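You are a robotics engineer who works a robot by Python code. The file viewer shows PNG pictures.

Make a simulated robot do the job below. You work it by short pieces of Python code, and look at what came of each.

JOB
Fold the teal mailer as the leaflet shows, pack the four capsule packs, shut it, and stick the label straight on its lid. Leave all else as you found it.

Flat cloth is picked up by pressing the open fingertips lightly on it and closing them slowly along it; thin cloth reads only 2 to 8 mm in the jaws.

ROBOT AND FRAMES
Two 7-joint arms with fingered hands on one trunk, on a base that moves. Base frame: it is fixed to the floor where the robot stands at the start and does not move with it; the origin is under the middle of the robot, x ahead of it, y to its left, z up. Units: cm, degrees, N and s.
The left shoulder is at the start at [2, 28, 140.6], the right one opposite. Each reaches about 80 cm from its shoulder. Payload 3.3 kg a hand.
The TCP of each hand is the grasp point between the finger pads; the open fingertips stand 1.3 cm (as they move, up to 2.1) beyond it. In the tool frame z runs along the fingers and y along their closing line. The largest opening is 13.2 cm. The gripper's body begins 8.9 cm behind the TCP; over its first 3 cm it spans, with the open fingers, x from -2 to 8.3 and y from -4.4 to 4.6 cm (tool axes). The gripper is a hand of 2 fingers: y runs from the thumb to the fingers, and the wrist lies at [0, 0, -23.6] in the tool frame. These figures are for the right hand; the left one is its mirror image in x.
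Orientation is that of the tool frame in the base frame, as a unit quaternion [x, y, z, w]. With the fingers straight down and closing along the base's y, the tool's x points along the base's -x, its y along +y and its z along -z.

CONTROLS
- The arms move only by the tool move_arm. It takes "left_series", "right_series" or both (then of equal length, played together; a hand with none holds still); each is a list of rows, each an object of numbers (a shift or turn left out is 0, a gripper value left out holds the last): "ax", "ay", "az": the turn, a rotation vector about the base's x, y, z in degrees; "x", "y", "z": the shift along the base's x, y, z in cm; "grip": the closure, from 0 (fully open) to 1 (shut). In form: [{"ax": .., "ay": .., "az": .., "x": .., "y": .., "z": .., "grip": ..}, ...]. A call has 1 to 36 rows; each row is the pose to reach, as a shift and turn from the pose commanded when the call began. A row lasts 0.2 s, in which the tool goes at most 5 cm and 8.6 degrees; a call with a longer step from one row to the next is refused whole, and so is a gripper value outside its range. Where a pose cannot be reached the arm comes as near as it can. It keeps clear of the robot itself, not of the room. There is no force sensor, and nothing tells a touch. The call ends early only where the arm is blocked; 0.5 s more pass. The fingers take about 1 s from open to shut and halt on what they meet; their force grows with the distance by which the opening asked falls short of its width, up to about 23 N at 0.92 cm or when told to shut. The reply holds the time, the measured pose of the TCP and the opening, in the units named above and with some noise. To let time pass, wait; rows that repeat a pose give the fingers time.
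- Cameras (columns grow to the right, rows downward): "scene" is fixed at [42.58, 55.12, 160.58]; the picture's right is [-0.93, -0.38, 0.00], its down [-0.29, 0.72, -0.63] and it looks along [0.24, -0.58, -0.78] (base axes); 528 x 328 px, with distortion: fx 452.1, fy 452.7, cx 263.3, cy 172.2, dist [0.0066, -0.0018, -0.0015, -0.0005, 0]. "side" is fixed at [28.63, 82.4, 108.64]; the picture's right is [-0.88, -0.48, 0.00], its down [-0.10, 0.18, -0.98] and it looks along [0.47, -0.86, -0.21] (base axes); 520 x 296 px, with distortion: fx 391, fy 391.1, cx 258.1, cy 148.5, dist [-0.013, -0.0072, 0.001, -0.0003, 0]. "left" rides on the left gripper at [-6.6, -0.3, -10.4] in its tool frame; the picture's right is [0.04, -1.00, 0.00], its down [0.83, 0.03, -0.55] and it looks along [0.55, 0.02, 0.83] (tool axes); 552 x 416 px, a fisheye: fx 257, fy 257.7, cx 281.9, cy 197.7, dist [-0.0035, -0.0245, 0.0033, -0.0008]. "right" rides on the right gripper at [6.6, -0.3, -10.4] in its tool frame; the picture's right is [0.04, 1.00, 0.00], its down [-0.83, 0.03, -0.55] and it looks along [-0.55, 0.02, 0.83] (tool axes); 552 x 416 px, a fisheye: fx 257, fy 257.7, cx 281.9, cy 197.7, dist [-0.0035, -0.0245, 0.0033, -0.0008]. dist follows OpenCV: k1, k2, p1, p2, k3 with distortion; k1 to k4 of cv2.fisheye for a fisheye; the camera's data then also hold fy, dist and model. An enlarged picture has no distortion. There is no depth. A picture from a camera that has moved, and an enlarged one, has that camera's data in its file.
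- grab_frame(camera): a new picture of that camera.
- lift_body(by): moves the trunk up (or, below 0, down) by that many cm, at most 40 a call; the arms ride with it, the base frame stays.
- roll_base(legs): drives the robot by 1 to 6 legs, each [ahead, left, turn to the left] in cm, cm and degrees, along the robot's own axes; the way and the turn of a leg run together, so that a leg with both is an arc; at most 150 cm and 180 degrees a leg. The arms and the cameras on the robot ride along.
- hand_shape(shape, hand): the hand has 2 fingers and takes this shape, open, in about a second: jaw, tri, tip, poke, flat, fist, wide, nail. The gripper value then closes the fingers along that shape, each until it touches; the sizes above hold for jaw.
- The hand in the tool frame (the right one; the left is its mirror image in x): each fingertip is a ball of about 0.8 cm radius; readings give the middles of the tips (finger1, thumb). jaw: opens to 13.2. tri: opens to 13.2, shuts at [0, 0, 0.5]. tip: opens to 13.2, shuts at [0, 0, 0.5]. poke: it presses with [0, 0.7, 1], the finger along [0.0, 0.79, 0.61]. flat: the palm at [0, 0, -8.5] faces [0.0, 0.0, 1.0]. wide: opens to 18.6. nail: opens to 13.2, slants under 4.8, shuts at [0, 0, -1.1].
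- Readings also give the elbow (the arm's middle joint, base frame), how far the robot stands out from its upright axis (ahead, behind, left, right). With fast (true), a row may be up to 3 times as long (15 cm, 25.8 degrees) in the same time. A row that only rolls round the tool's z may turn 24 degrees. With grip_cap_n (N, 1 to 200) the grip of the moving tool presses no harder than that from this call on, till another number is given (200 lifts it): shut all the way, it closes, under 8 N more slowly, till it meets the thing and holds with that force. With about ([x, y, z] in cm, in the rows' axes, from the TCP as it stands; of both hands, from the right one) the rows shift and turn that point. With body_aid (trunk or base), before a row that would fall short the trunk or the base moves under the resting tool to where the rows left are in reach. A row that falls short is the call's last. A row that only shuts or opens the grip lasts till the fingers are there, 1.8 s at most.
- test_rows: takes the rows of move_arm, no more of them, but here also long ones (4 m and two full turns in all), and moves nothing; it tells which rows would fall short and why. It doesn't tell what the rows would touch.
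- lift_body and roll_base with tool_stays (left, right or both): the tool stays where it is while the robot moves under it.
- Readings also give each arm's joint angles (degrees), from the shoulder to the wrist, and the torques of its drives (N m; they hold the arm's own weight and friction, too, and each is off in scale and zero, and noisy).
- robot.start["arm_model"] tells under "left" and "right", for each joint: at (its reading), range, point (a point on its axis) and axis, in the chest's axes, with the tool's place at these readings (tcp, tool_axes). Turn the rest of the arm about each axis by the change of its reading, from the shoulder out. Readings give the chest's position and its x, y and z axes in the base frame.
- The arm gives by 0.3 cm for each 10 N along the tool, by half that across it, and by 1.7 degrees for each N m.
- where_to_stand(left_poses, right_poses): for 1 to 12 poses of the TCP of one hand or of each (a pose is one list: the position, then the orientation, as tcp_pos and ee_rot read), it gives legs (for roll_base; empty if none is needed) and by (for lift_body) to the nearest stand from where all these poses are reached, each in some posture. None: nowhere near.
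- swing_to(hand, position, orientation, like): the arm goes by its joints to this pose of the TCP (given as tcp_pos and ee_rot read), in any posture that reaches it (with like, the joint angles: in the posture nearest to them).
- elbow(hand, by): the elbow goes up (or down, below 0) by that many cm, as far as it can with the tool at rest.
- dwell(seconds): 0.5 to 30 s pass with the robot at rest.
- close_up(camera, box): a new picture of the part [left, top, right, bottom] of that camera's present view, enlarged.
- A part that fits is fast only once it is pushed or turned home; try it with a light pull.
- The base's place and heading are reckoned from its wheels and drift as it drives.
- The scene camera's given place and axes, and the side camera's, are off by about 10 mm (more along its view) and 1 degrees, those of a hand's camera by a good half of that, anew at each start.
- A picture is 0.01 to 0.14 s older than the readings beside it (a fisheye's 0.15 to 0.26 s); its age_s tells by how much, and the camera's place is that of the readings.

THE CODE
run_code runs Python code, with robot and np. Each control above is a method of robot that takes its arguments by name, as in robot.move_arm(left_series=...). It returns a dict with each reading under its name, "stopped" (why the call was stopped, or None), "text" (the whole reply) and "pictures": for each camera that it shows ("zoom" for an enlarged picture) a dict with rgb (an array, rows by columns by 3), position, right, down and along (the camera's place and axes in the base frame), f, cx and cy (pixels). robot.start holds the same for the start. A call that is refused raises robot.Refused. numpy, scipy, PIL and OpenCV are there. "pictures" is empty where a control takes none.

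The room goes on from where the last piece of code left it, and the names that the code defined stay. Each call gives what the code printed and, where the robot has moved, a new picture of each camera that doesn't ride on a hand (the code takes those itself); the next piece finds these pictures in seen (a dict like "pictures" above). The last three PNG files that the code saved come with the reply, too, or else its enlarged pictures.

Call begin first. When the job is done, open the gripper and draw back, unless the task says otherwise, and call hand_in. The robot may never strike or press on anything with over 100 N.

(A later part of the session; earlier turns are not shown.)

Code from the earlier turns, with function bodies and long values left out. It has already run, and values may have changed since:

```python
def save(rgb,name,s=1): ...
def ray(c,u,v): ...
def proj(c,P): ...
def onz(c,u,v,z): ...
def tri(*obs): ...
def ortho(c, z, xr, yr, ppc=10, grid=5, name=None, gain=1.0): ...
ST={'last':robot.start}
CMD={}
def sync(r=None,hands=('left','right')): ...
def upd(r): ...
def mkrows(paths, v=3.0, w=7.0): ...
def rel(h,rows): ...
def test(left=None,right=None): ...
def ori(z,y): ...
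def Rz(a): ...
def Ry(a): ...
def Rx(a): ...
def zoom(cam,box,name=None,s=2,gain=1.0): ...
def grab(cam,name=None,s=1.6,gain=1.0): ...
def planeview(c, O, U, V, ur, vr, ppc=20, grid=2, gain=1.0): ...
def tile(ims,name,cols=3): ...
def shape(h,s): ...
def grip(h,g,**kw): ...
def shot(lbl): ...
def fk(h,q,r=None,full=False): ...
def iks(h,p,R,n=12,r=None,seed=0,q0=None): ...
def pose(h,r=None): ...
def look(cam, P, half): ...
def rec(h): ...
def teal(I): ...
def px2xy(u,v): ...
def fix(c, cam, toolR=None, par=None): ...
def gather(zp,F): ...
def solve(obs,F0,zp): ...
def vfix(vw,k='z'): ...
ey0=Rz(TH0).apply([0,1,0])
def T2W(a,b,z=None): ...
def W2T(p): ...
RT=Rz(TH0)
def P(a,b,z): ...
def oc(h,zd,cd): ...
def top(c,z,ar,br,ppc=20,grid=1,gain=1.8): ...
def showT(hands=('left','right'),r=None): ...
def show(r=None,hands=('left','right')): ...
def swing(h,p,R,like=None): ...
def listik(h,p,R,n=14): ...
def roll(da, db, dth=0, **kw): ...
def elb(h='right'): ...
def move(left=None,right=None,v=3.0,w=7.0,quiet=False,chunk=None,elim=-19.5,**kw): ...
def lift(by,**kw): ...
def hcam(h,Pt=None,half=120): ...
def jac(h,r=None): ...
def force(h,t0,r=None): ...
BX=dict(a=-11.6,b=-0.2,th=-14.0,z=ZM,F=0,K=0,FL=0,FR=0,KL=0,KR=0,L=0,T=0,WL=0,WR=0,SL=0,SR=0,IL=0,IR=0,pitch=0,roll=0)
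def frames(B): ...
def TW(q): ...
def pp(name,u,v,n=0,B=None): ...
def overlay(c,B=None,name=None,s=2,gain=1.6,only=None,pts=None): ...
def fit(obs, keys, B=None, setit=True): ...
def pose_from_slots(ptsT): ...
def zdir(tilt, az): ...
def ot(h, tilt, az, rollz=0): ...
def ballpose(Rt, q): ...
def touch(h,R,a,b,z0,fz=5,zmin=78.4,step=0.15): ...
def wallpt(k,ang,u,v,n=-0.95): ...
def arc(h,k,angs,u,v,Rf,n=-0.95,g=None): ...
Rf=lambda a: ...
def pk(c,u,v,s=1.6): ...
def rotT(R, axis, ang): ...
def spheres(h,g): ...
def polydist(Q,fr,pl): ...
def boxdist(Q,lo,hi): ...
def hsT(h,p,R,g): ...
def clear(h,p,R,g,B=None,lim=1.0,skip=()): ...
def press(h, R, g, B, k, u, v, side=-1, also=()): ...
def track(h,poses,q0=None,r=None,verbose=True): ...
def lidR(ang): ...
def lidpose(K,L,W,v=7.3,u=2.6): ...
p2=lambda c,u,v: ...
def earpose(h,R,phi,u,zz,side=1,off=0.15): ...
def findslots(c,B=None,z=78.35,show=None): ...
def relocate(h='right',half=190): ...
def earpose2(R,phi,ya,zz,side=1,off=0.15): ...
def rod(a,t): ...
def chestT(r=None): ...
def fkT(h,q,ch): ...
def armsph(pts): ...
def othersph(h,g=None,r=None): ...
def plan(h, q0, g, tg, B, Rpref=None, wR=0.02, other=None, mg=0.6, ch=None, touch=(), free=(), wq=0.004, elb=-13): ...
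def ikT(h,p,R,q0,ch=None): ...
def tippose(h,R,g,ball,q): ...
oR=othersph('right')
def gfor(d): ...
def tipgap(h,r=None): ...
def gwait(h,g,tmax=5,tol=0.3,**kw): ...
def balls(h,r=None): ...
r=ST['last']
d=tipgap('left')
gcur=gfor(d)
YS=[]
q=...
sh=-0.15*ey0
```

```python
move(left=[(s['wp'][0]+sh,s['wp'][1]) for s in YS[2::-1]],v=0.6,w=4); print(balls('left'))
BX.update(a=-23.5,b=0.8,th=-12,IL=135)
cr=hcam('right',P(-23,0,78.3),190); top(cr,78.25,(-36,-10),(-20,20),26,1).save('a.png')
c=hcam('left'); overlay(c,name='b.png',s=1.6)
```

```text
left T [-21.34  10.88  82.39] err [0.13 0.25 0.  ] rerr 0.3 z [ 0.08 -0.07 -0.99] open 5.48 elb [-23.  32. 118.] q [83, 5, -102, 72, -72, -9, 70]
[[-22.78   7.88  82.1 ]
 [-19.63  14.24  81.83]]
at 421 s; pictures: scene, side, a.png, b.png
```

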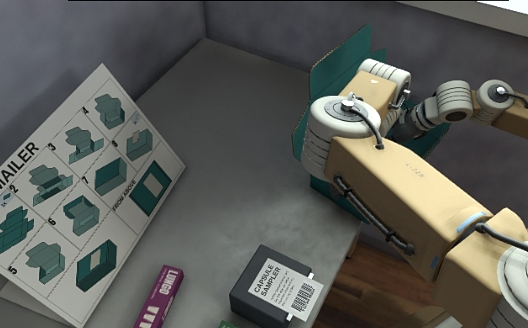

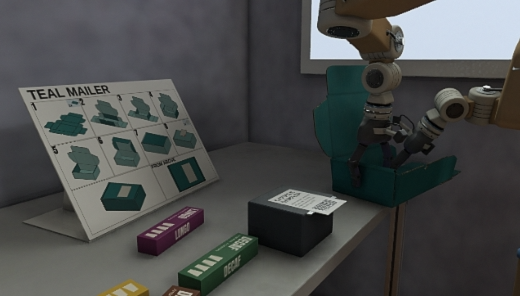

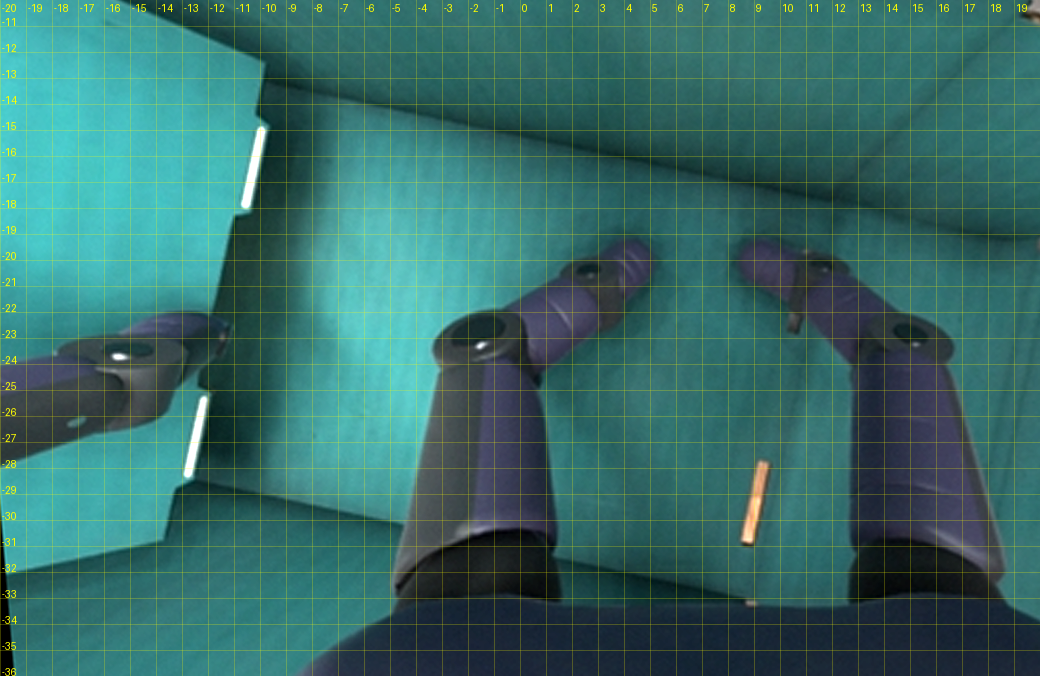

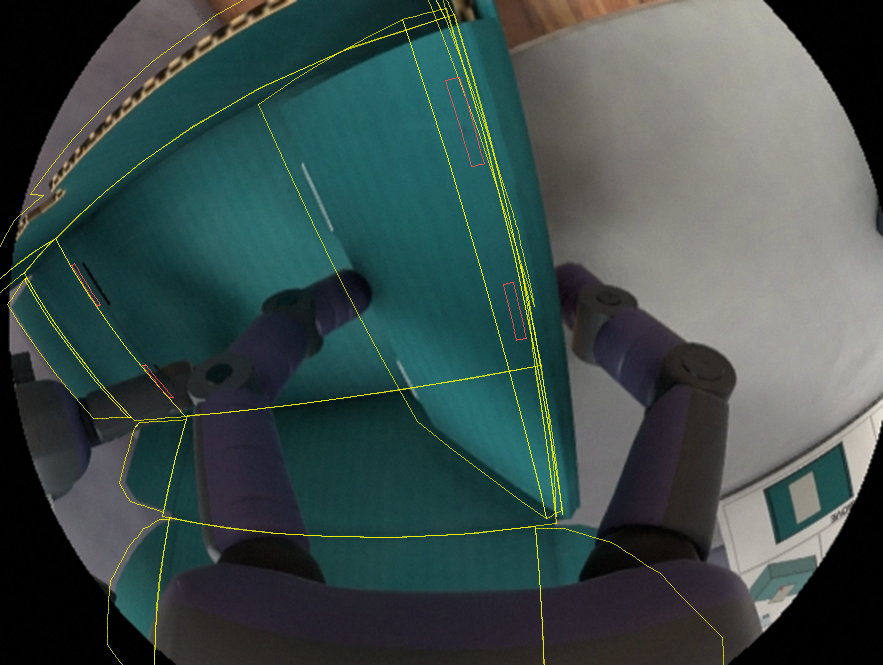

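```python
BX.update(a=-22.9,b=1.5,th=-11.4,F=80,K=80,SL=90)
def pinchplan(I,u1,u2,q,lean=0.3,v=-0.5,Sg=90.5,other=None):
    B=dict(BX,SL=Sg,IL=I); t1=pp('IL',u1,v,-0.95,B); t2=pp('SL',u2,v,-0.95,B); g=gfor(np.linalg.norm(t1-t2))
    y=(t1-t2)/np.linalg.norm(t1-t2); A=Rz(BX['th']).apply([1,0,0]); zd=np.cross(A,y); zd=zd if zd[2]<0 else -zd; Rp=RT*ori(zd+lean*A,y)
    q,e=ikT('left',tippose('left',Rp,g,'fin',t1),Rp,q)
    s=plan('left',q,g,[('fin',t1),('thu',t2)],B,Rp,other=other,touch=('SL','PL','IL','FL','KL')); print(I,'g %.2f'%g,s['txt']); return s
s=pinchplan(126,6.0,4.8,ST['last']['left_joint angles'])
test(left=[(s['wp'][0],s['wp'][1])])
gwait('left',s['wp'][2],tmax=1)
move(left=[(s['wp'][0],s['wp'][1])],v=0.6,w=3); print(balls('left'))
move(right=[(CMD['right'][0]+[0,0,3],None),(ballpose(ot('right',48,-8),(-25,-7,89)),ot('right',48,-8),0.6)],v=1.5)
BX.update(IL=126,SL=90.5)
cr=hcam('right',P(-22,6,84),150); overlay(cr,name='a.png'); c=hcam('left'); overlay(c,name='b.png',s=1.6)
```

```text
126 g 0.59 T [-21.6  11.3  83.8] tilt 17 az -27 cam [-0.9  0.2 -0.3] q [90, 4, -113, 88, -66, -17, 103] elb [-23.  32. 121.] e 0.00 c 0.00 {'FL': 'thuT 0.1', 'SL': 'thuT -0.0', 'PL': 'thu2 0.9', 'IL': 'finT -0.0'}
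every row is in reach
left fingertips at the last pose, as now bent (base frame): [[47.6, -9.7, 83.5], [49.7, -2.9, 82.9]]
   g 0.59 gap 7.23 want 6.97 after 0.0 s [[-0.02, 3.44, 0.5], [-0.01, -3.79, 0.45]]
left T [-21.61  11.19  83.69] err [-0.04 -0.13 -0.07] rerr 0.3 z [ 0.27 -0.14 -0.95] open 5.16 elb [-22.  33. 118.] q [85, 7, -104, 88, -73, -23, 100]
[[-22.18   7.77  83.5 ]
 [-20.8   14.41  82.95]]
right T [-25.46  -6.97  89.38] err [-0.11 -0.02  0.06] rerr 0.2 z [ 0.74 -0.1  -0.67] open 5.17 elb [-67. -11.  96.] q [21, 11, -35, 109, -20, -71, 131]
at 427 s; pictures: scene, side, a.png, b.png
```

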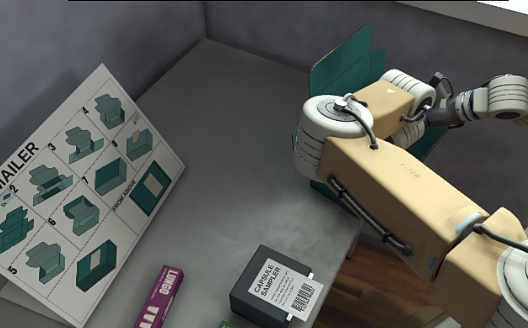

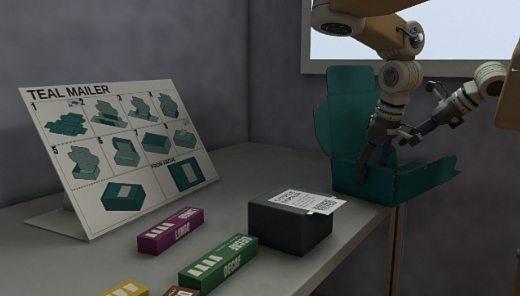

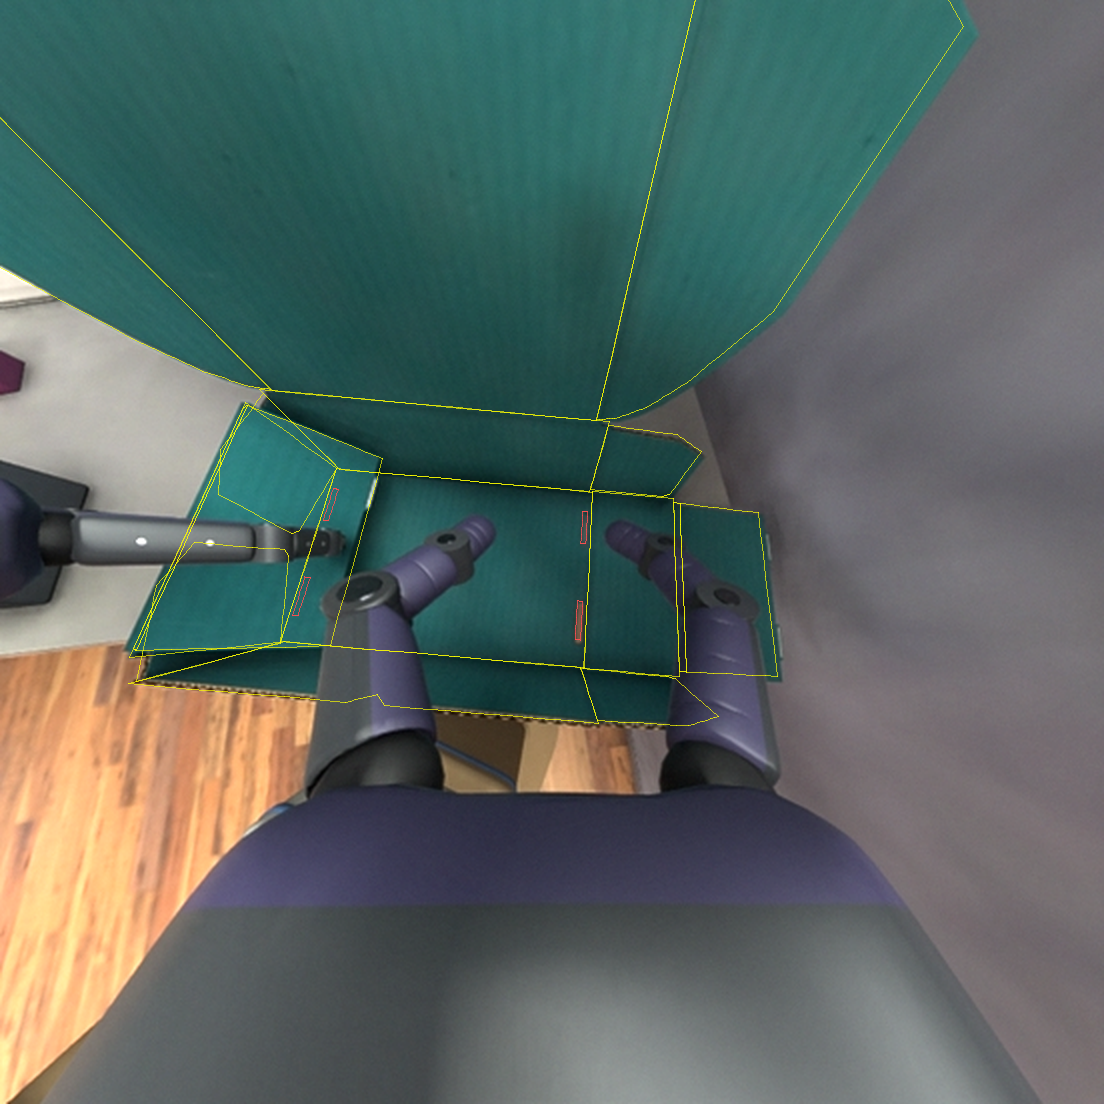

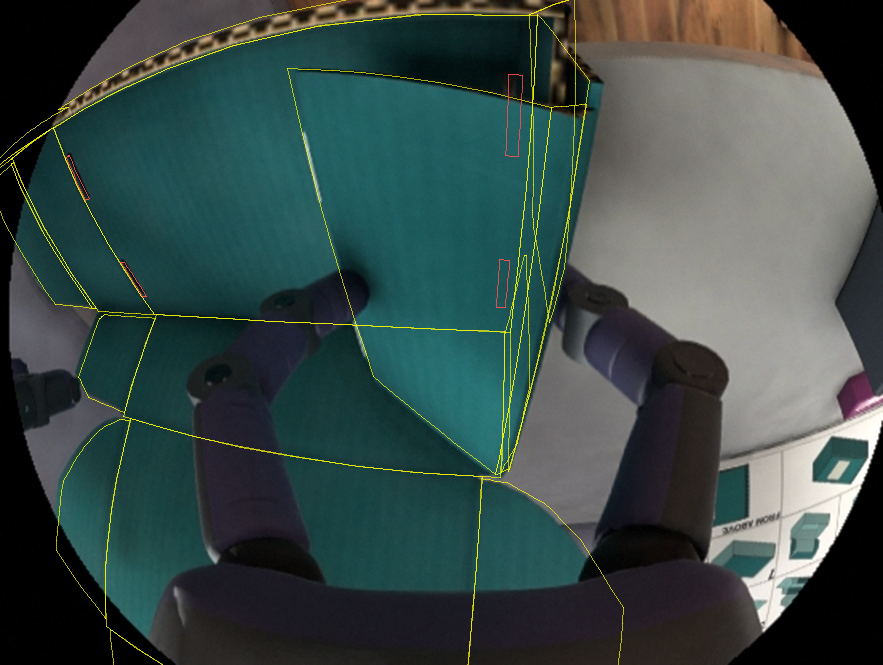

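```python
oL=othersph('left'); q=np.array(ST['last']['right_joint angles']); FP=[]
for Fa,dn,u in ((80,2.0,10.5),(80,1.5,6.3),(80,0,6.3),(93,0,6.3)):
    B=dict(BX,F=Fa); tp=pp('F',u,-8,-0.95-dn,B); Rp=ot('right',55,-14)
    q,e=ikT('right',ballpose(Rp,tp),Rp,q); s=plan('right',q,0.85,[('mid',tp)],B,Rp,other=oL,touch=('F','FR')); q=s['q']; FP.append(s); print(s['txt'])
test(right=[s['wp'] for s in FP])
HK=[]; q=np.array([50,-5,-10,70,0,-70,100.])
for K,L,dn,u in ((80,1,2.0,10),(80,1,2.0,6.2),(84,4,1.6,6.2),(90,8,1.6,6.2)):
    B=dict(BX,K=K,L=L); tp=pp('T',u,-6,-0.95-dn,B); Rp=ot('right',48,-11)
    q,e=ikT('right',ballpose(Rp,tp),Rp,q); s=plan('right',q,0.85,[('mid',tp)],B,Rp,other=oL,free=('T',)); q=s['q']; HK.append(s); print(s['txt'],clear('right',*s['wp'],B))
```

```text
T [-37.2  -3.7  88.3] tilt 47 az -36 cam [ 0.7 -0.2  0.7] q [79, 2, -142, 121, 70, -112, 157] elb [-51. -15. 114.] e 0.00 c 0.57 {}
T [-36.   -3.9  84.3] tilt 50 az -40 cam [ 0.7 -0.2  0.7] q [68, 3, -136, 109, 60, -108, 158] elb [-53. -14. 110.] e 0.00 c 0.29 {}
T [-34.7  -4.3  84.4] tilt 66 az -9 cam [ 0.4 -0.2  0.9] q [14, 31, -80, 113, 51, -35, 112] elb [-76. -16.  97.] e 0.00 c 0.34 {'F': 'thuT 0.0'}
T [-33.2  -4.6  84.8] tilt 49 az -11 cam [ 0.6 -0.1  0.8] q [15, 22, -64, 118, 38, -66, 103] elb [-73. -13.  96.] e 0.00 c 0.01 {'F': 'thuT -0.0'}
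right hand would fall short: row 3, 4 (row 3: joint 3, 7 at its end (1 is at the shoulder); short by 0.9 cm and 23.0 degrees; another posture of the arm reaches the last pose; with body_aid the robot looks for a place from which the rows are in reach)
right fingertips at the last pose, as now bent (base frame): [[34.7, -24.5, 84.3], [36.7, -17.9, 84.5]]
T [ -8.6  -7.5 110.8] tilt 54 az -12 cam [ 0.6 -0.1  0.8] q [65, -10, -27, 69, -35, -74, 140] elb [-49.  -9. 112.] e 0.00 c 0.01 {} {}
T [ -9.1  -7.4 107.1] tilt 48 az -11 cam [ 0.7 -0.1  0.7] q [67, -9, -28, 63, -46, -71, 152] elb [-49. -10. 113.] e 0.00 c 0.00 {} {'T': 'thu1 -0.3'}
T [-12.6  -6.7 107.8] tilt 50 az -11 cam [ 0.6 -0.1  0.8] q [60, -9, -22, 77, -57, -80, 158] elb [-50.  -9. 110.] e 0.00 c 0.00 {} {'T': 'thu1 -0.4'}
T [-17.1  -5.8 108.1] tilt 52 az -15 cam [ 0.6 -0.1  0.8] q [46, -10, -28, 99, -22, -93, 127] elb [-54.  -7. 104.] e 0.00 c 0.01 {} {'T': 'thu1 0.0'}
at 427 s; pictures: scene, side
```

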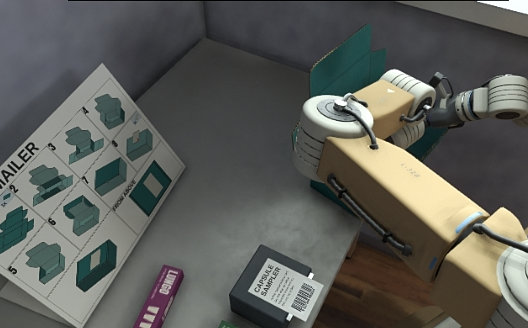

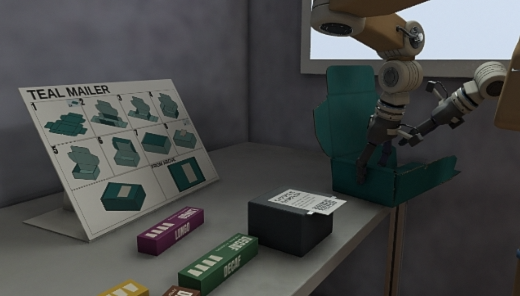

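```python
cmdL=list(CMD['left'])
roll(-7,0,tool_stays='left'); show(); print(balls('left'))
Rp=ot('right',55,-14); path=[]
for Fa,dn,u in ((80,1.8,10.0),(80,1.5,6.0),(80,0,6.0),(93,0,6.0)):
    B=dict(BX,F=Fa); path.append((ballpose(Rp,pp('F',u,-7,-0.95-dn,B)),Rp,0.85))
t=test(right=path)
if 'every row' in t['text']:
    move(right=path[:3],v=2); move(right=path[3:],v=0.6)
    c1=hcam('left'); overlay(c1,dict(BX,F=90),name='a.png',s=1.6)
    move(right=[path[2],path[1],path[0]],v=1)
    c=hcam('left'); overlay(c,dict(BX,F=87),name='b.png',s=1.6)
    cr=hcam('right',P(-22,6,84),150); overlay(cr,dict(BX,F=87),name='c.png')
```

```text
chest [-70.01  23.34 122.59] head -29.8 None
left T [-21.5   11.32  83.67] err [0. 0. 0.] rerr 0.0 z [ 0.26 -0.14 -0.95] open 5.17 elb [-28.  35. 120.] q [86, 10, -106, 76, -66, -17, 84]
right T [-32.31  -6.96  89.33] err [0. 0. 0.] rerr 0.0 z [ 0.74 -0.1  -0.67] open 5.17 elb [-74. -11.  96.] q [21, 11, -35, 109, -20, -71, 131]
[[-22.07   7.82  83.54]
 [-20.69  14.53  82.93]]
every row is in reach
right fingertips at the last pose, as now bent (base frame): [[34.8, -23.4, 84.2], [37.1, -16.9, 84.2]]
right T [-34.32  -3.35  84.31] err [ 0.07 -0.04  0.09] rerr 0.1 z [ 0.79 -0.2  -0.58] open 2.01 elb [-69. -18. 102.] q [45, 21, -99, 104, 42, -67, 137]
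right T [-33.11  -3.45  84.72] err [-0.03  0.12  0.2 ] rerr 0.1 z [ 0.79 -0.2  -0.57] open 1.89 elb [-70. -17. 102.] q [43, 20, -94, 102, 36, -66, 139]
right T [-36.83  -2.99  87.87] err [-0.02 -0.17  0.02] rerr 0.1 z [ 0.8  -0.2  -0.57] open 1.84 elb [-67. -19. 105.] q [56, 19, -116, 114, 66, -76, 128]
at 439 s; pictures: scene, side, a.png, b.png, c.png
```

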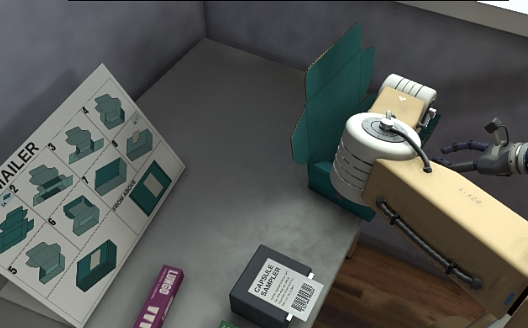

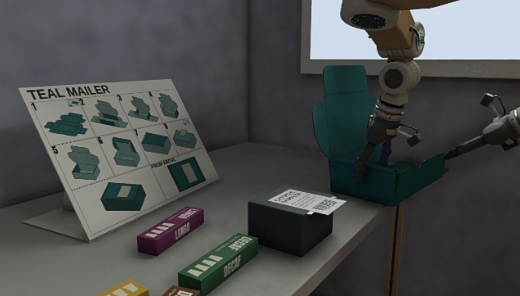

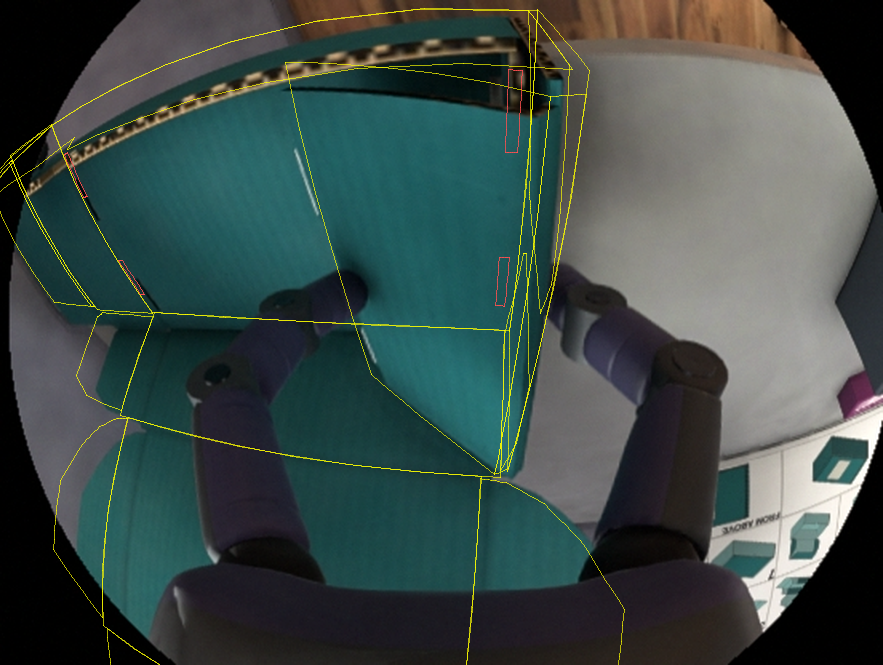

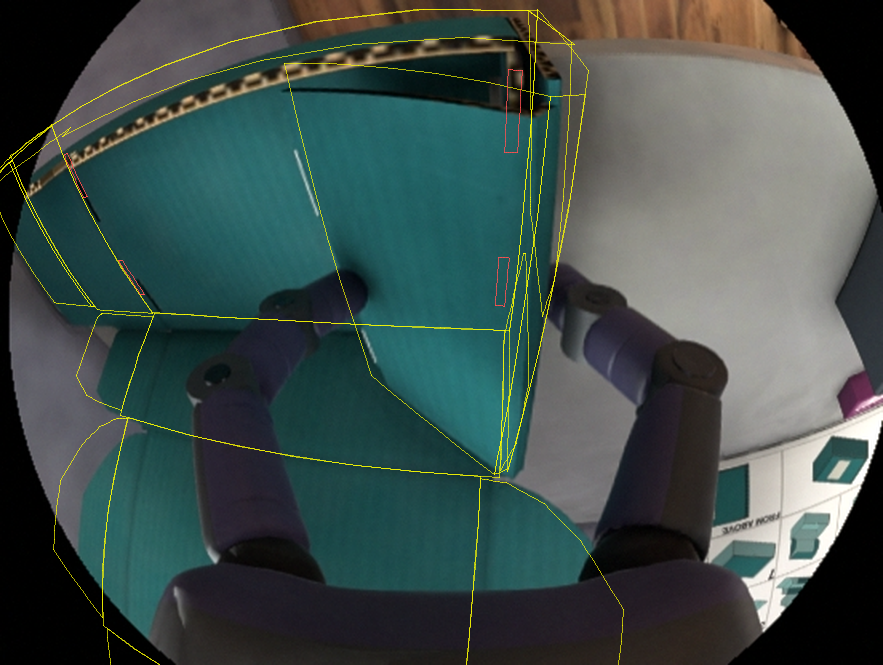

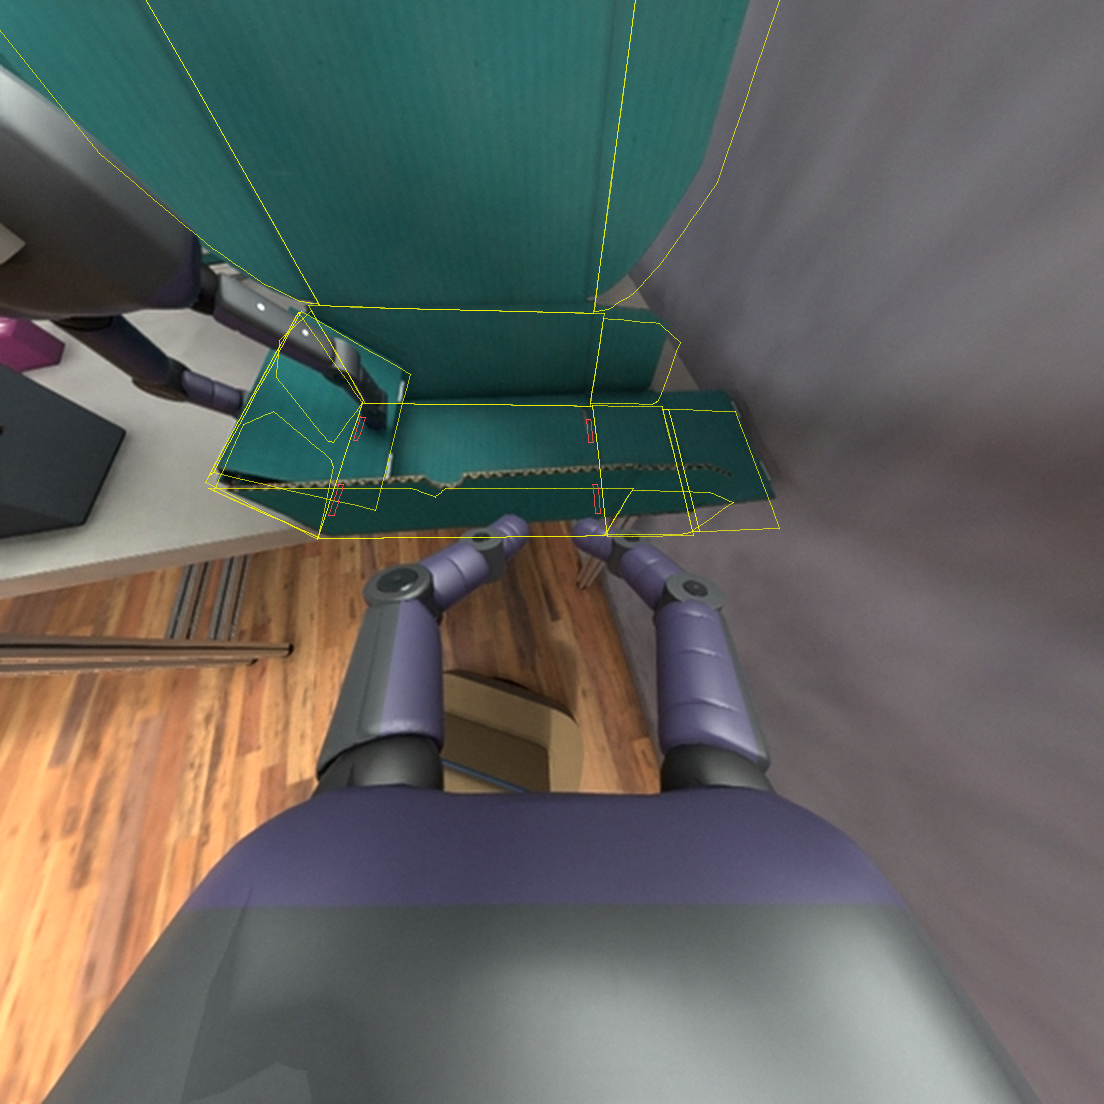

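```python
fit([pk(c,520,45)+('F',7.8,12.15,0),pk(c,283,90)+('IL',7.65,-7.35,0),pk(c,556,78)+('SL',7.9,-8,0),pk(c,518,472)+('SL',7.9,8,0),pk(c,88,197)+('base',-4.2,-11.8,0.15),pk(c,140,290)+('base',4.2,-11.8,0.15),
     p2(cr,447,487)+('F',6.8,0,0),p2(cr,727,391)+('IR',7.65,7.35,0.15),p2(cr,773,497)+('IR',7.65,-7.35,0.15),p2(cr,319,536)+('F',0,12.15,0),p2(cr,668,334)+('KR',7.5,6.0,0),p2(cr,590,298)+('L',0,-11.25,0)],['a','b','th','F','K','SL','IL'])
overlay(c,name='b.png',s=1.6); overlay(cr,name='c.png')
overlay(fix(zoom('scene',[250,10,440,260]),'scene'),name='a.png')
```

```text
{'a': -21.94, 'b': 1.3, 'th': -7.75, 'F': 85.59, 'K': 83.52, 'SL': 89.99, 'IL': 127.66} res [0.2  0.2  0.02 0.08 0.28 0.6  0.09 0.24 0.47 0.63 0.4  0.46]
at 439 s; pictures: b.png, c.png, a.png
```

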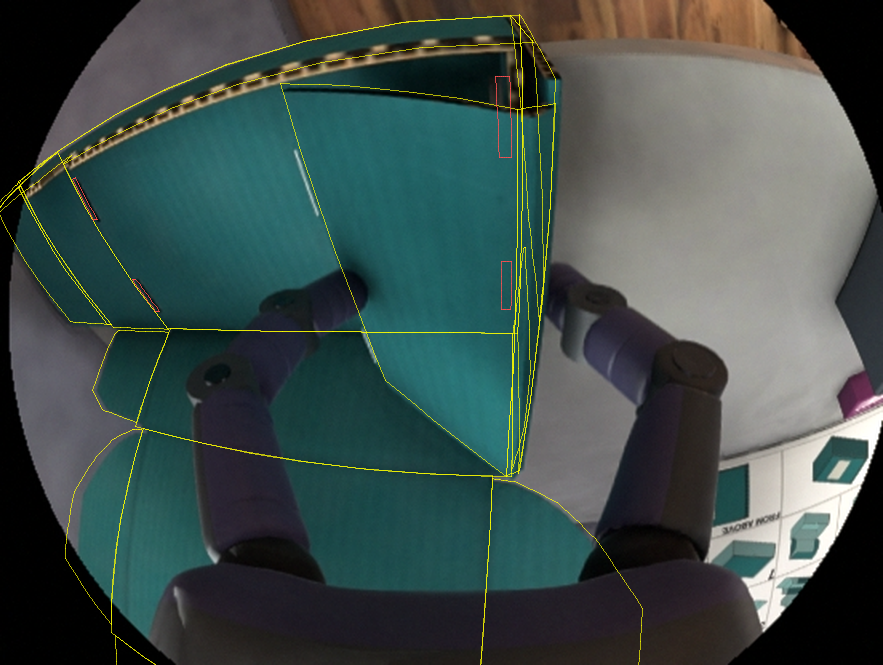

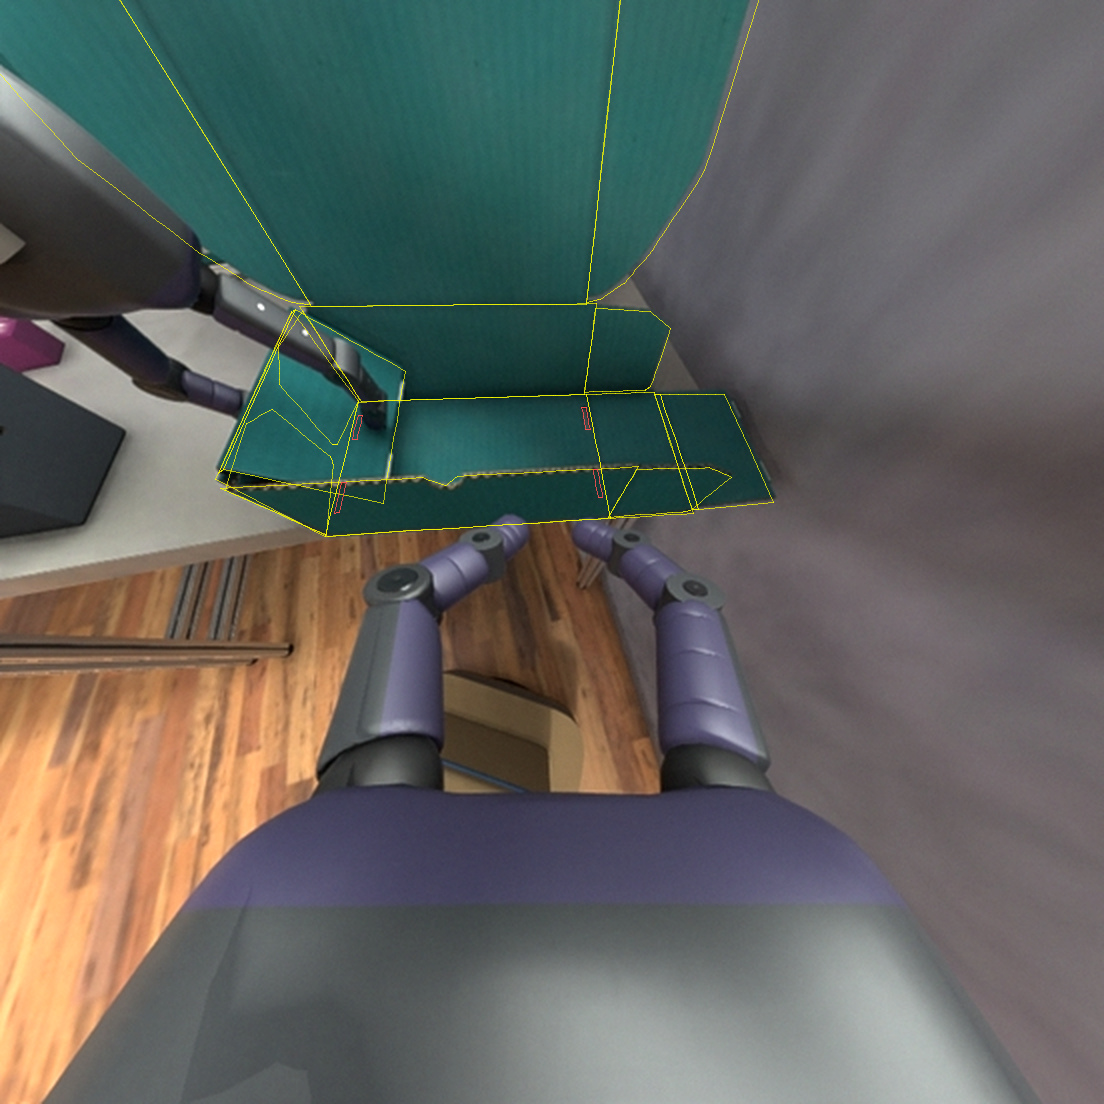

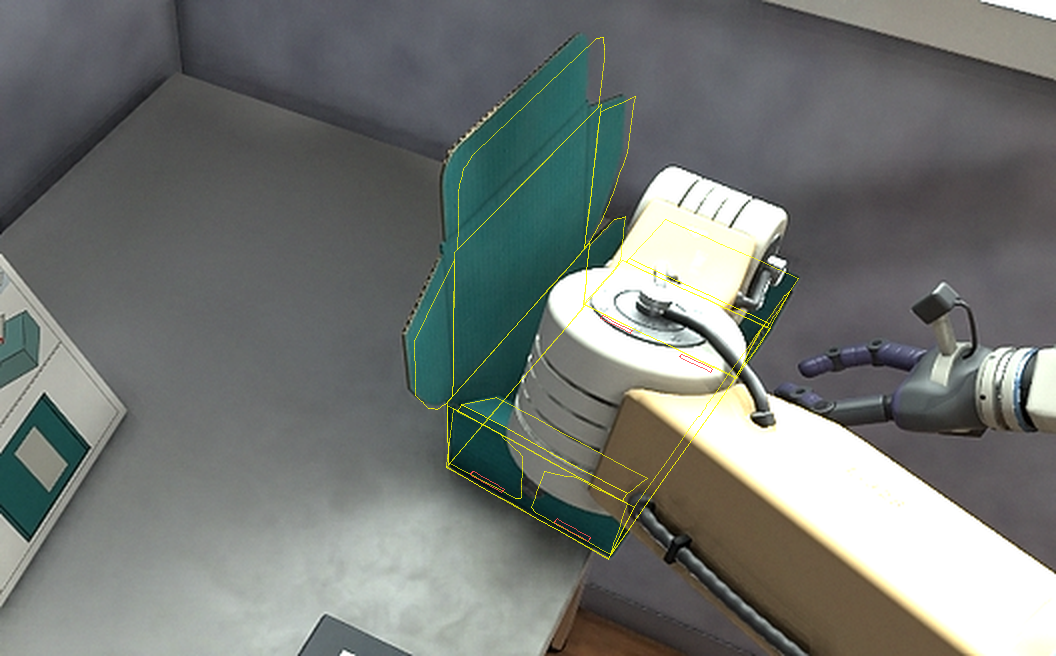

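```python
BX.update(K=80.5)
path=[]
for Fa,dn,u in ((86,1.5,6.3),(86,0,6.3),(95,0,6.3)):
    B=dict(BX,F=Fa); path.append((ballpose(Rp,pp('F',u,-3,-0.95-dn,B)),Rp,0.85))
move(right=path[:2],v=1.5,elim=-20.5); move(right=path[2:],v=0.5)
c1=hcam('left')
move(right=[path[1],path[0]],v=1,elim=-20.5); c=hcam('left')
tile([overlay(c1,s=1.3),overlay(c,s=1.3)],'a.png',2)
R=ot('right',55,-11)
move(right=[(ballpose(R,(-34,-3,88.5)),R),(ballpose(R,(-25,-6,92)),R)],v=2,elim=-20.5)
r=upd(robot.elbow(hand='right',by=-5)); sync(hands=['right']); show()
```

```text
right T [-32.02  -0.43  84.62] err [-0.04 -0.11 -0.07] rerr 0.1 z [ 0.8  -0.2  -0.57] open 2.05 elb [-68. -15. 101.] q [43, 14, -96, 98, 41, -68, 135]
right T [-30.96  -0.33  84.79] err [ 0.04  0.13 -0.04] rerr 0.1 z [ 0.79 -0.2  -0.57] open 1.9 elb [-68. -14. 101.] q [42, 13, -92, 97, 37, -67, 136]
right T [-33.41  -0.18  84.68] err [ 0.05 -0.06  0.09] rerr 0.1 z [ 0.8  -0.2  -0.57] open 1.96 elb [-67. -15. 102.] q [46, 14, -102, 101, 48, -70, 134]
right T [-25.36  -5.89  92.34] err [0.03 0.03 0.06] rerr 0.5 z [ 0.8  -0.16 -0.58] open 1.96 elb [-68. -13. 100.] q [37, 11, -54, 97, -1, -66, 134]
left T [-21.46  11.35  83.65] err [ 0.04  0.03 -0.02] rerr 0.1 z [ 0.27 -0.14 -0.95] open 5.17 elb [-28.  35. 120.] q [86, 10, -106, 76, -66, -17, 84]
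right T [-25.32  -5.91  92.34] err [0. 0. 0.] rerr 0.0 z [ 0.81 -0.15 -0.57] open 1.96 elb [-70.  -4.  97.] q [22, -6, -37, 97, 22, -62, 87]
at 449 s; pictures: scene, side, a.png
```

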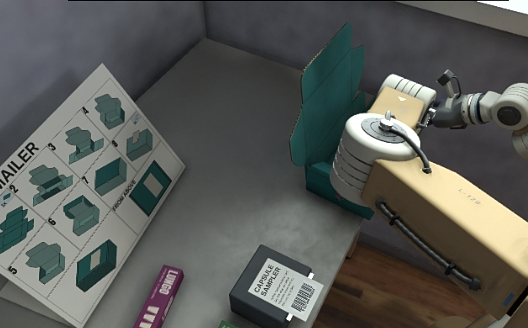

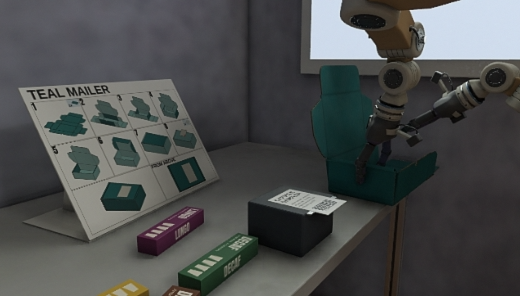

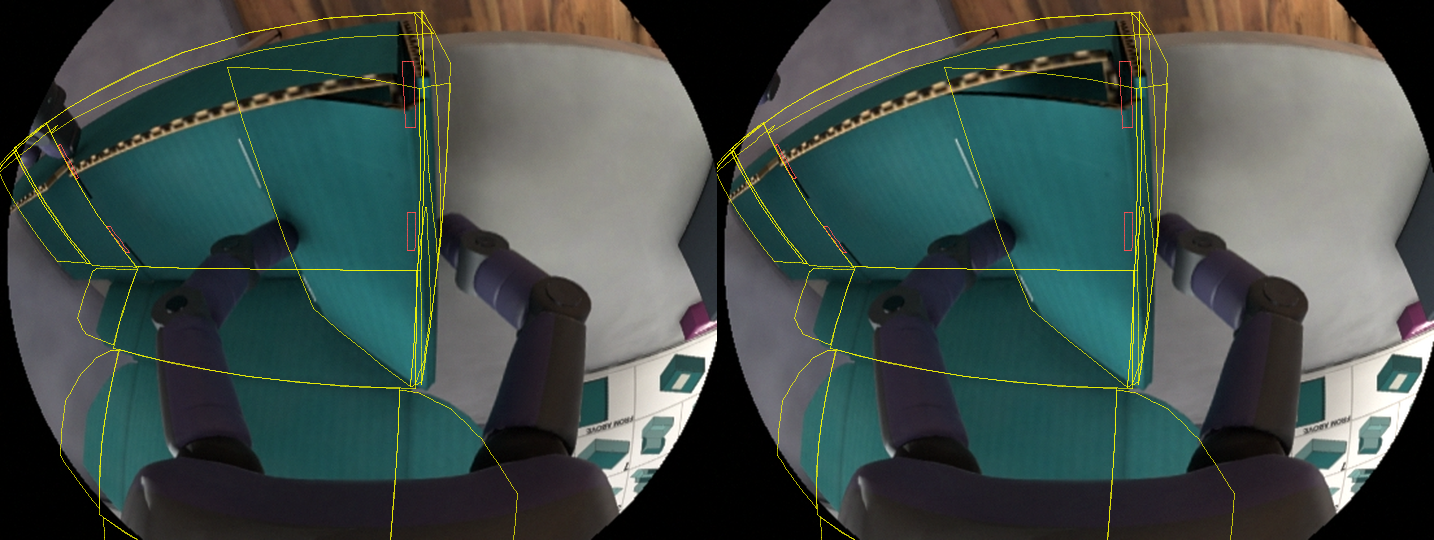

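```python
move(right=[(ballpose(R,(-28,-6,97)),R)],quiet=True)
roll(8,0,tool_stays='left'); show(); print(balls('left'))
BX.update(a=-21.2,th=-4.5,F=87)
cr=hcam('right',P(-21,3,82),120); overlay(cr,name='c.png'); c=hcam('left'); overlay(c,name='b.png',s=1.6)
cs=fix(zoom('scene',[250,10,440,260]),'scene'); overlay(cs,name='a.png')
```

```text
chest [-62.02  23.5  122.61] head -29.499999999999996 None
left T [-21.46  11.3   83.7 ] err [0. 0. 0.] rerr 0.0 z [ 0.27 -0.14 -0.95] open 5.17 elb [-21.  33. 119.] q [84, 6, -104, 90, -75, -24, 102]
right T [-20.27  -6.    97.2 ] err [0. 0. 0.] rerr 0.0 z [ 0.8  -0.16 -0.58] open 1.96 elb [-61.  -7.  97.] q [26, 0, -44, 109, 33, -76, 85]
[[-22.02   7.81  83.57]
 [-20.62  14.5   82.95]]
at 453 s; pictures: scene, side, c.png, b.png, a.png
```

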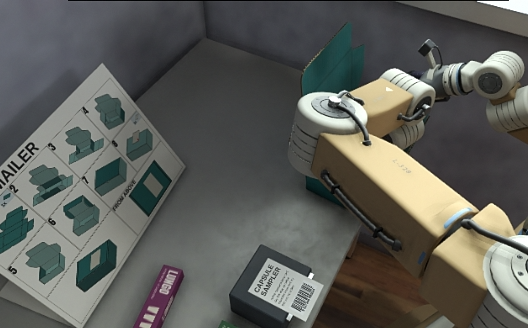

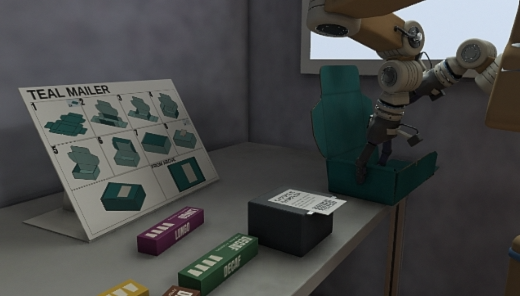

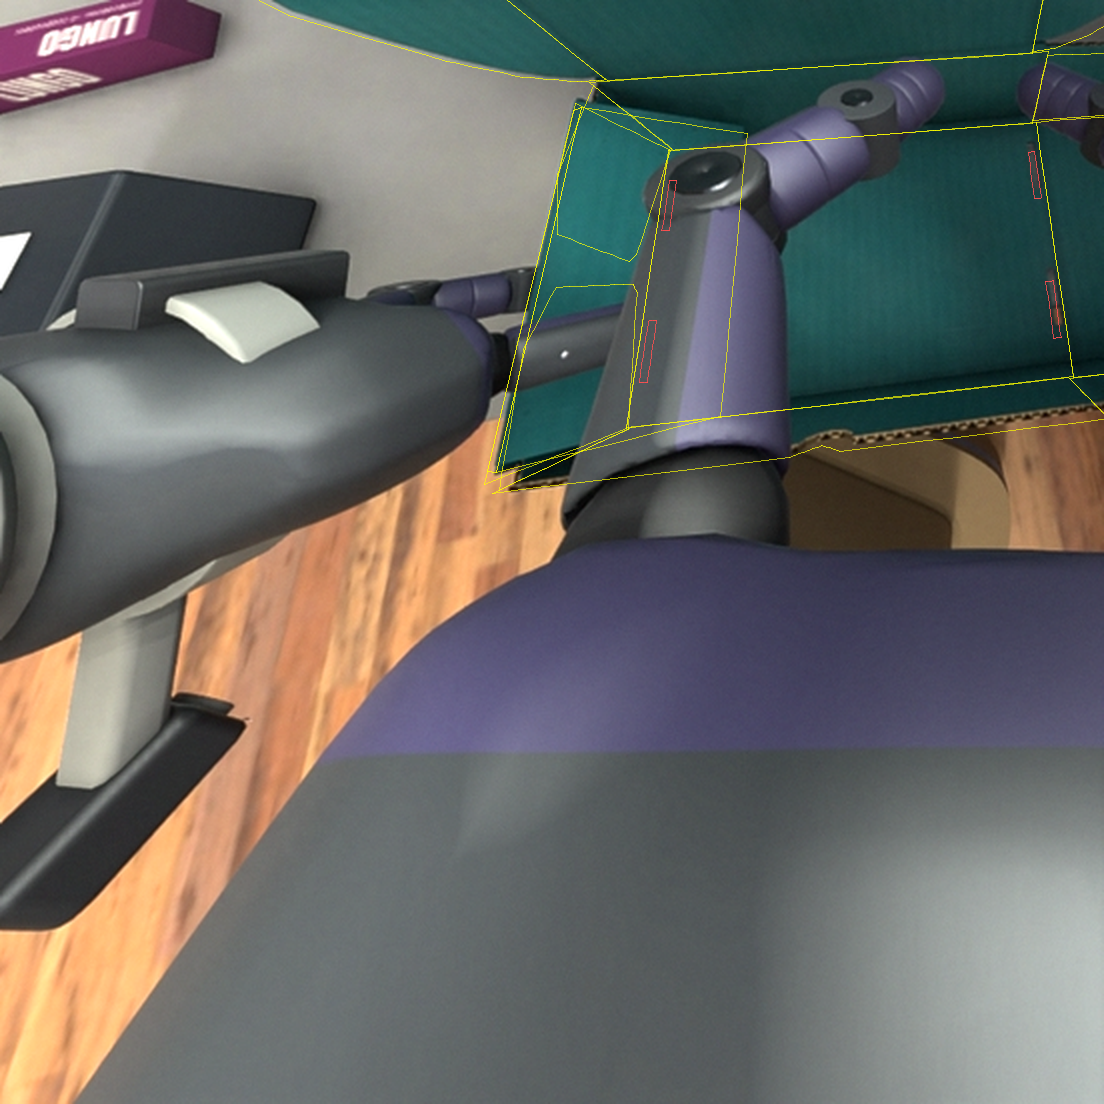

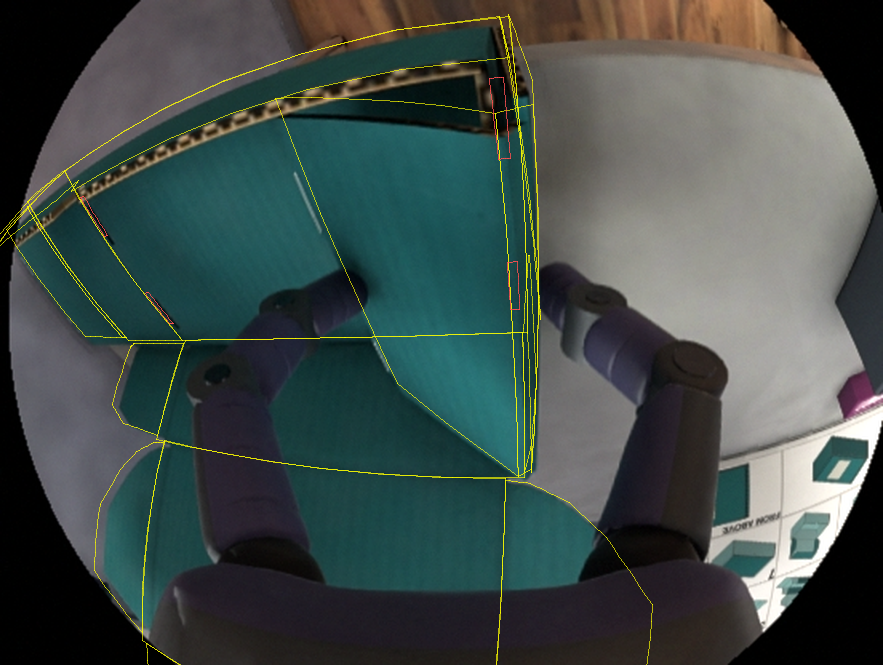

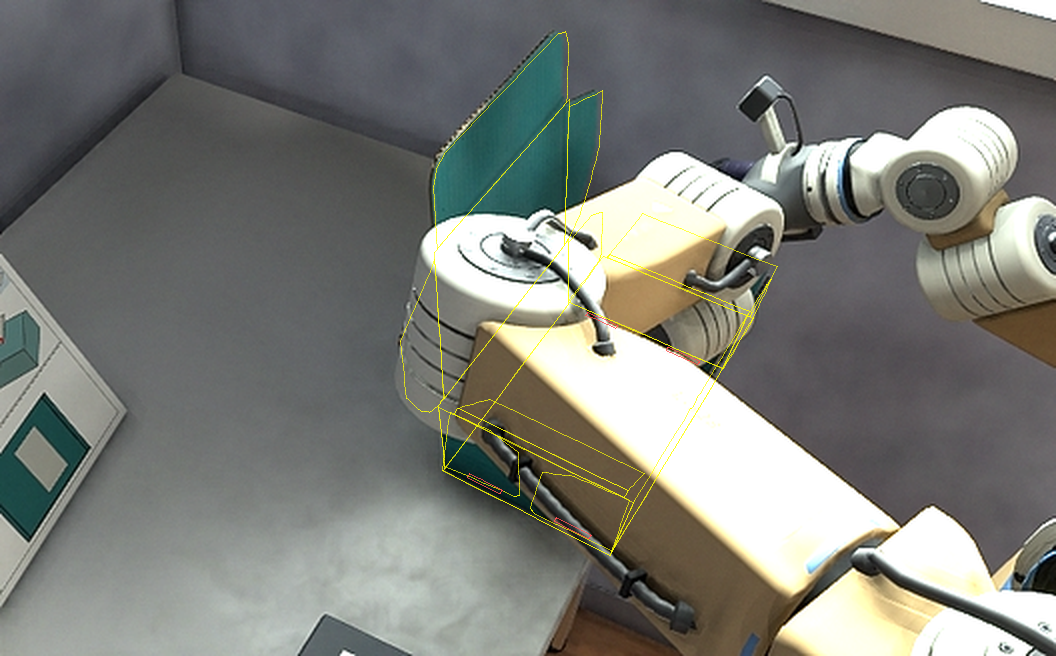

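```python
BX.update(a=-20.85,b=1.2,th=-4.2,K=80.3,L=1)
oL=othersph('left'); Rp=ot('right',48,-8,-90); up_='fin' if Rp.apply([0,1,0])[2]>0 else 'thu'; print(up_)
HK=[]; q=np.array([50,-5,-10,70,0,-70,0.])
for K,L,dn,u in ((80.3,1,-6,12.8),(80.3,1,0.9,12.6),(80.3,1,0.9,5.9),(80.3,1,0,5.9),(83,4,0,5.9),(86,7,0,5.9),(90,9,0,5.9)):
    B=dict(BX,K=K,L=L); tp=pp('T',u,-7,-0.95-dn,B)
    q,e=ikT('right',tippose('right',Rp,0.7,up_,tp),Rp,q); s=plan('right',q,0.7,[(up_,tp)],B,Rp,other=oL,touch=('T',)); q=s['q']; HK.append(s); print(s['txt'])
print(clear('left',*pose('left'),0.6,dict(BX,K=90,L=9),lim=4))
test(right=[s['wp'] for s in HK])
```

```text
fin
T [-14.9  -6.1 112.7] tilt 52 az -15 cam [ 0.2  1.  -0.1] q [55, -10, -39, 95, 27, -97, -2] elb [-50.  -8. 108.] e 0.00 c 0.01 {}
T [ -8.1  -6.8 111.4] tilt 54 az -16 cam [ 0.2  1.  -0.1] q [62, -12, -30, 73, -21, -80, 35] elb [-48.  -8. 111.] e 0.00 c 0.04 {'T': 'thuT -0.0'}
T [ -9.2  -6.5 105. ] tilt 48 az -8 cam [ 0.1  1.  -0. ] q [59, -9, -25, 70, -42, -73, 53] elb [-49.  -9. 110.] e 0.00 c 0.00 {'L': 'thuT 0.7', 'T': 'thuT 0.2'}
T [-10.5  -6.6 105.8] tilt 31 az 3 cam [0.1 1.  0.1] q [81, -14, -10, 33, -63, -73, 59] elb [-46.  -9. 120.] e 0.01 c 0.15 {'T': 'fin2 -0.1'}
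T [-12.9  -6.4 105.9] tilt 39 az -21 cam [ 0.2  1.  -0.2] q [68, -16, -17, 60, -71, -91, 73] elb [-47.  -7. 114.] e 0.01 c 0.16 {'T': 'fin2 -0.1'}
T [-15.3  -6.1 105.8] tilt 44 az -24 cam [ 0.2  1.  -0.2] q [52, -12, -31, 88, -24, -98, 38] elb [-50.  -7. 107.] e 0.00 c 0.07 {'T': 'fin2 -0.1'}
T [-18.   -5.9 105.5] tilt 47 az -12 cam [ 0.2  1.  -0. ] q [41, -9, -30, 103, 3, -96, 11] elb [-54.  -6. 103.] e 0.00 c 0.00 {'T': 'fin2 -0.0'}
{'base': 'thuT 3.9', 'FL': 'thuT -0.2', 'KL': 'thuT 0.6', 'SL': 'thuT -0.0', 'PL': 'thu2 1.0', 'IL': 'finT -0.0'}
right hand would fall short: row 3 (row 3: the arm would meet the robot's body; short by 1.0 cm and 1.0 degrees; another posture of the arm reaches the last pose; with body_aid the robot looks for a place from which the rows are in reach)
right fingertips at the last pose, as now bent (base frame): [[51.9, -24.3, 106.5], [49.5, -23.8, 103.9]]
at 453 s; pictures: scene, side
```

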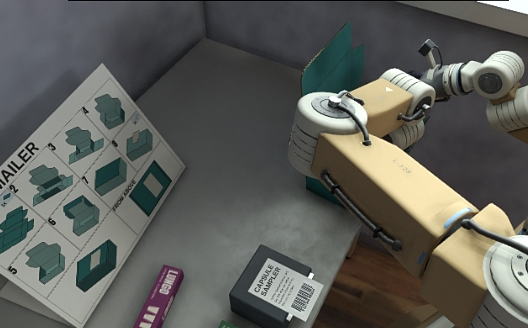

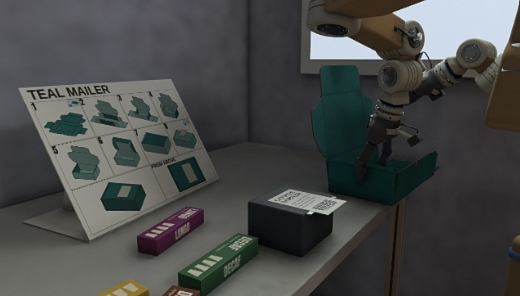

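```python
Rk=ot('right',52,-16,-90); gk=0.62; path=[]
for K,L,dn,u in ((80.3,1,-7,9.0),(80.3,1,0.8,8.9),(80.3,1,0.8,6.0),(83,4,0.25,6.0),(86,7,0.25,6.0),(89.5,9,0.25,6.0)):
    B=dict(BX,K=K,L=L); w=(tippose('right',Rk,gk,'fin',pp('T',u,-7,-0.95-dn,B)),Rk,gk); path.append(w); print(np.round(W2T(w[0]),1),clear('right',*w,B))
t=test(right=path)
if 'every row' in t['text']:
    move(right=path[:1]); move(right=path[1:3],v=1.5); move(right=path[3:],v=1)
    BX.update(K=89.5,L=9)
    c=hcam('left'); overlay(c,name='b.png',s=1.6)
    overlay(zoom('side',[290,40,460,220]),name='a.png',gain=2)
```

```text
[-16.7  -5.6 108.7] {}
[ -9.   -6.2 107.4] {'T': 'thuT 0.4'}
[ -9.5  -6.2 104.6] {'L': 'thuT 0.5', 'T': 'fin2 0.1'}
[-12.5  -5.9 105. ] {'T': 'fin2 -0.3'}
[-15.1  -5.8 105.2] {'T': 'fin2 -0.1'}
[-17.6  -5.6 105.1] {'T': 'fin2 0.0'}
every row is in reach
right fingertips at the last pose, as now bent (base frame): [[52.1, -24.2, 106.2], [50.1, -23.4, 103.4]]
right T [-16.56  -5.68 108.74] err [ 0.13 -0.05  0.04] rerr 0.1 z [ 0.76 -0.22 -0.62] open 4.88 elb [-52.  -8. 104.] q [47, -8, -34, 102, -5, -96, 30]
right T [ -9.4  -6.  104.5] err [ 0.05  0.17 -0.05] rerr 0.1 z [ 0.76 -0.22 -0.62] open 4.88 elb [-51.  -7. 107.] q [52, -10, -38, 78, -2, -78, 31]
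right T [-17.73  -5.64 105.04] err [-0.1  -0.07 -0.08] rerr 0.3 z [ 0.75 -0.22 -0.62] open 5.08 elb [-55.  -9. 102.] q [43, -3, -39, 105, -2, -93, 32]
at 463 s; pictures: scene, side, b.png, a.png
```

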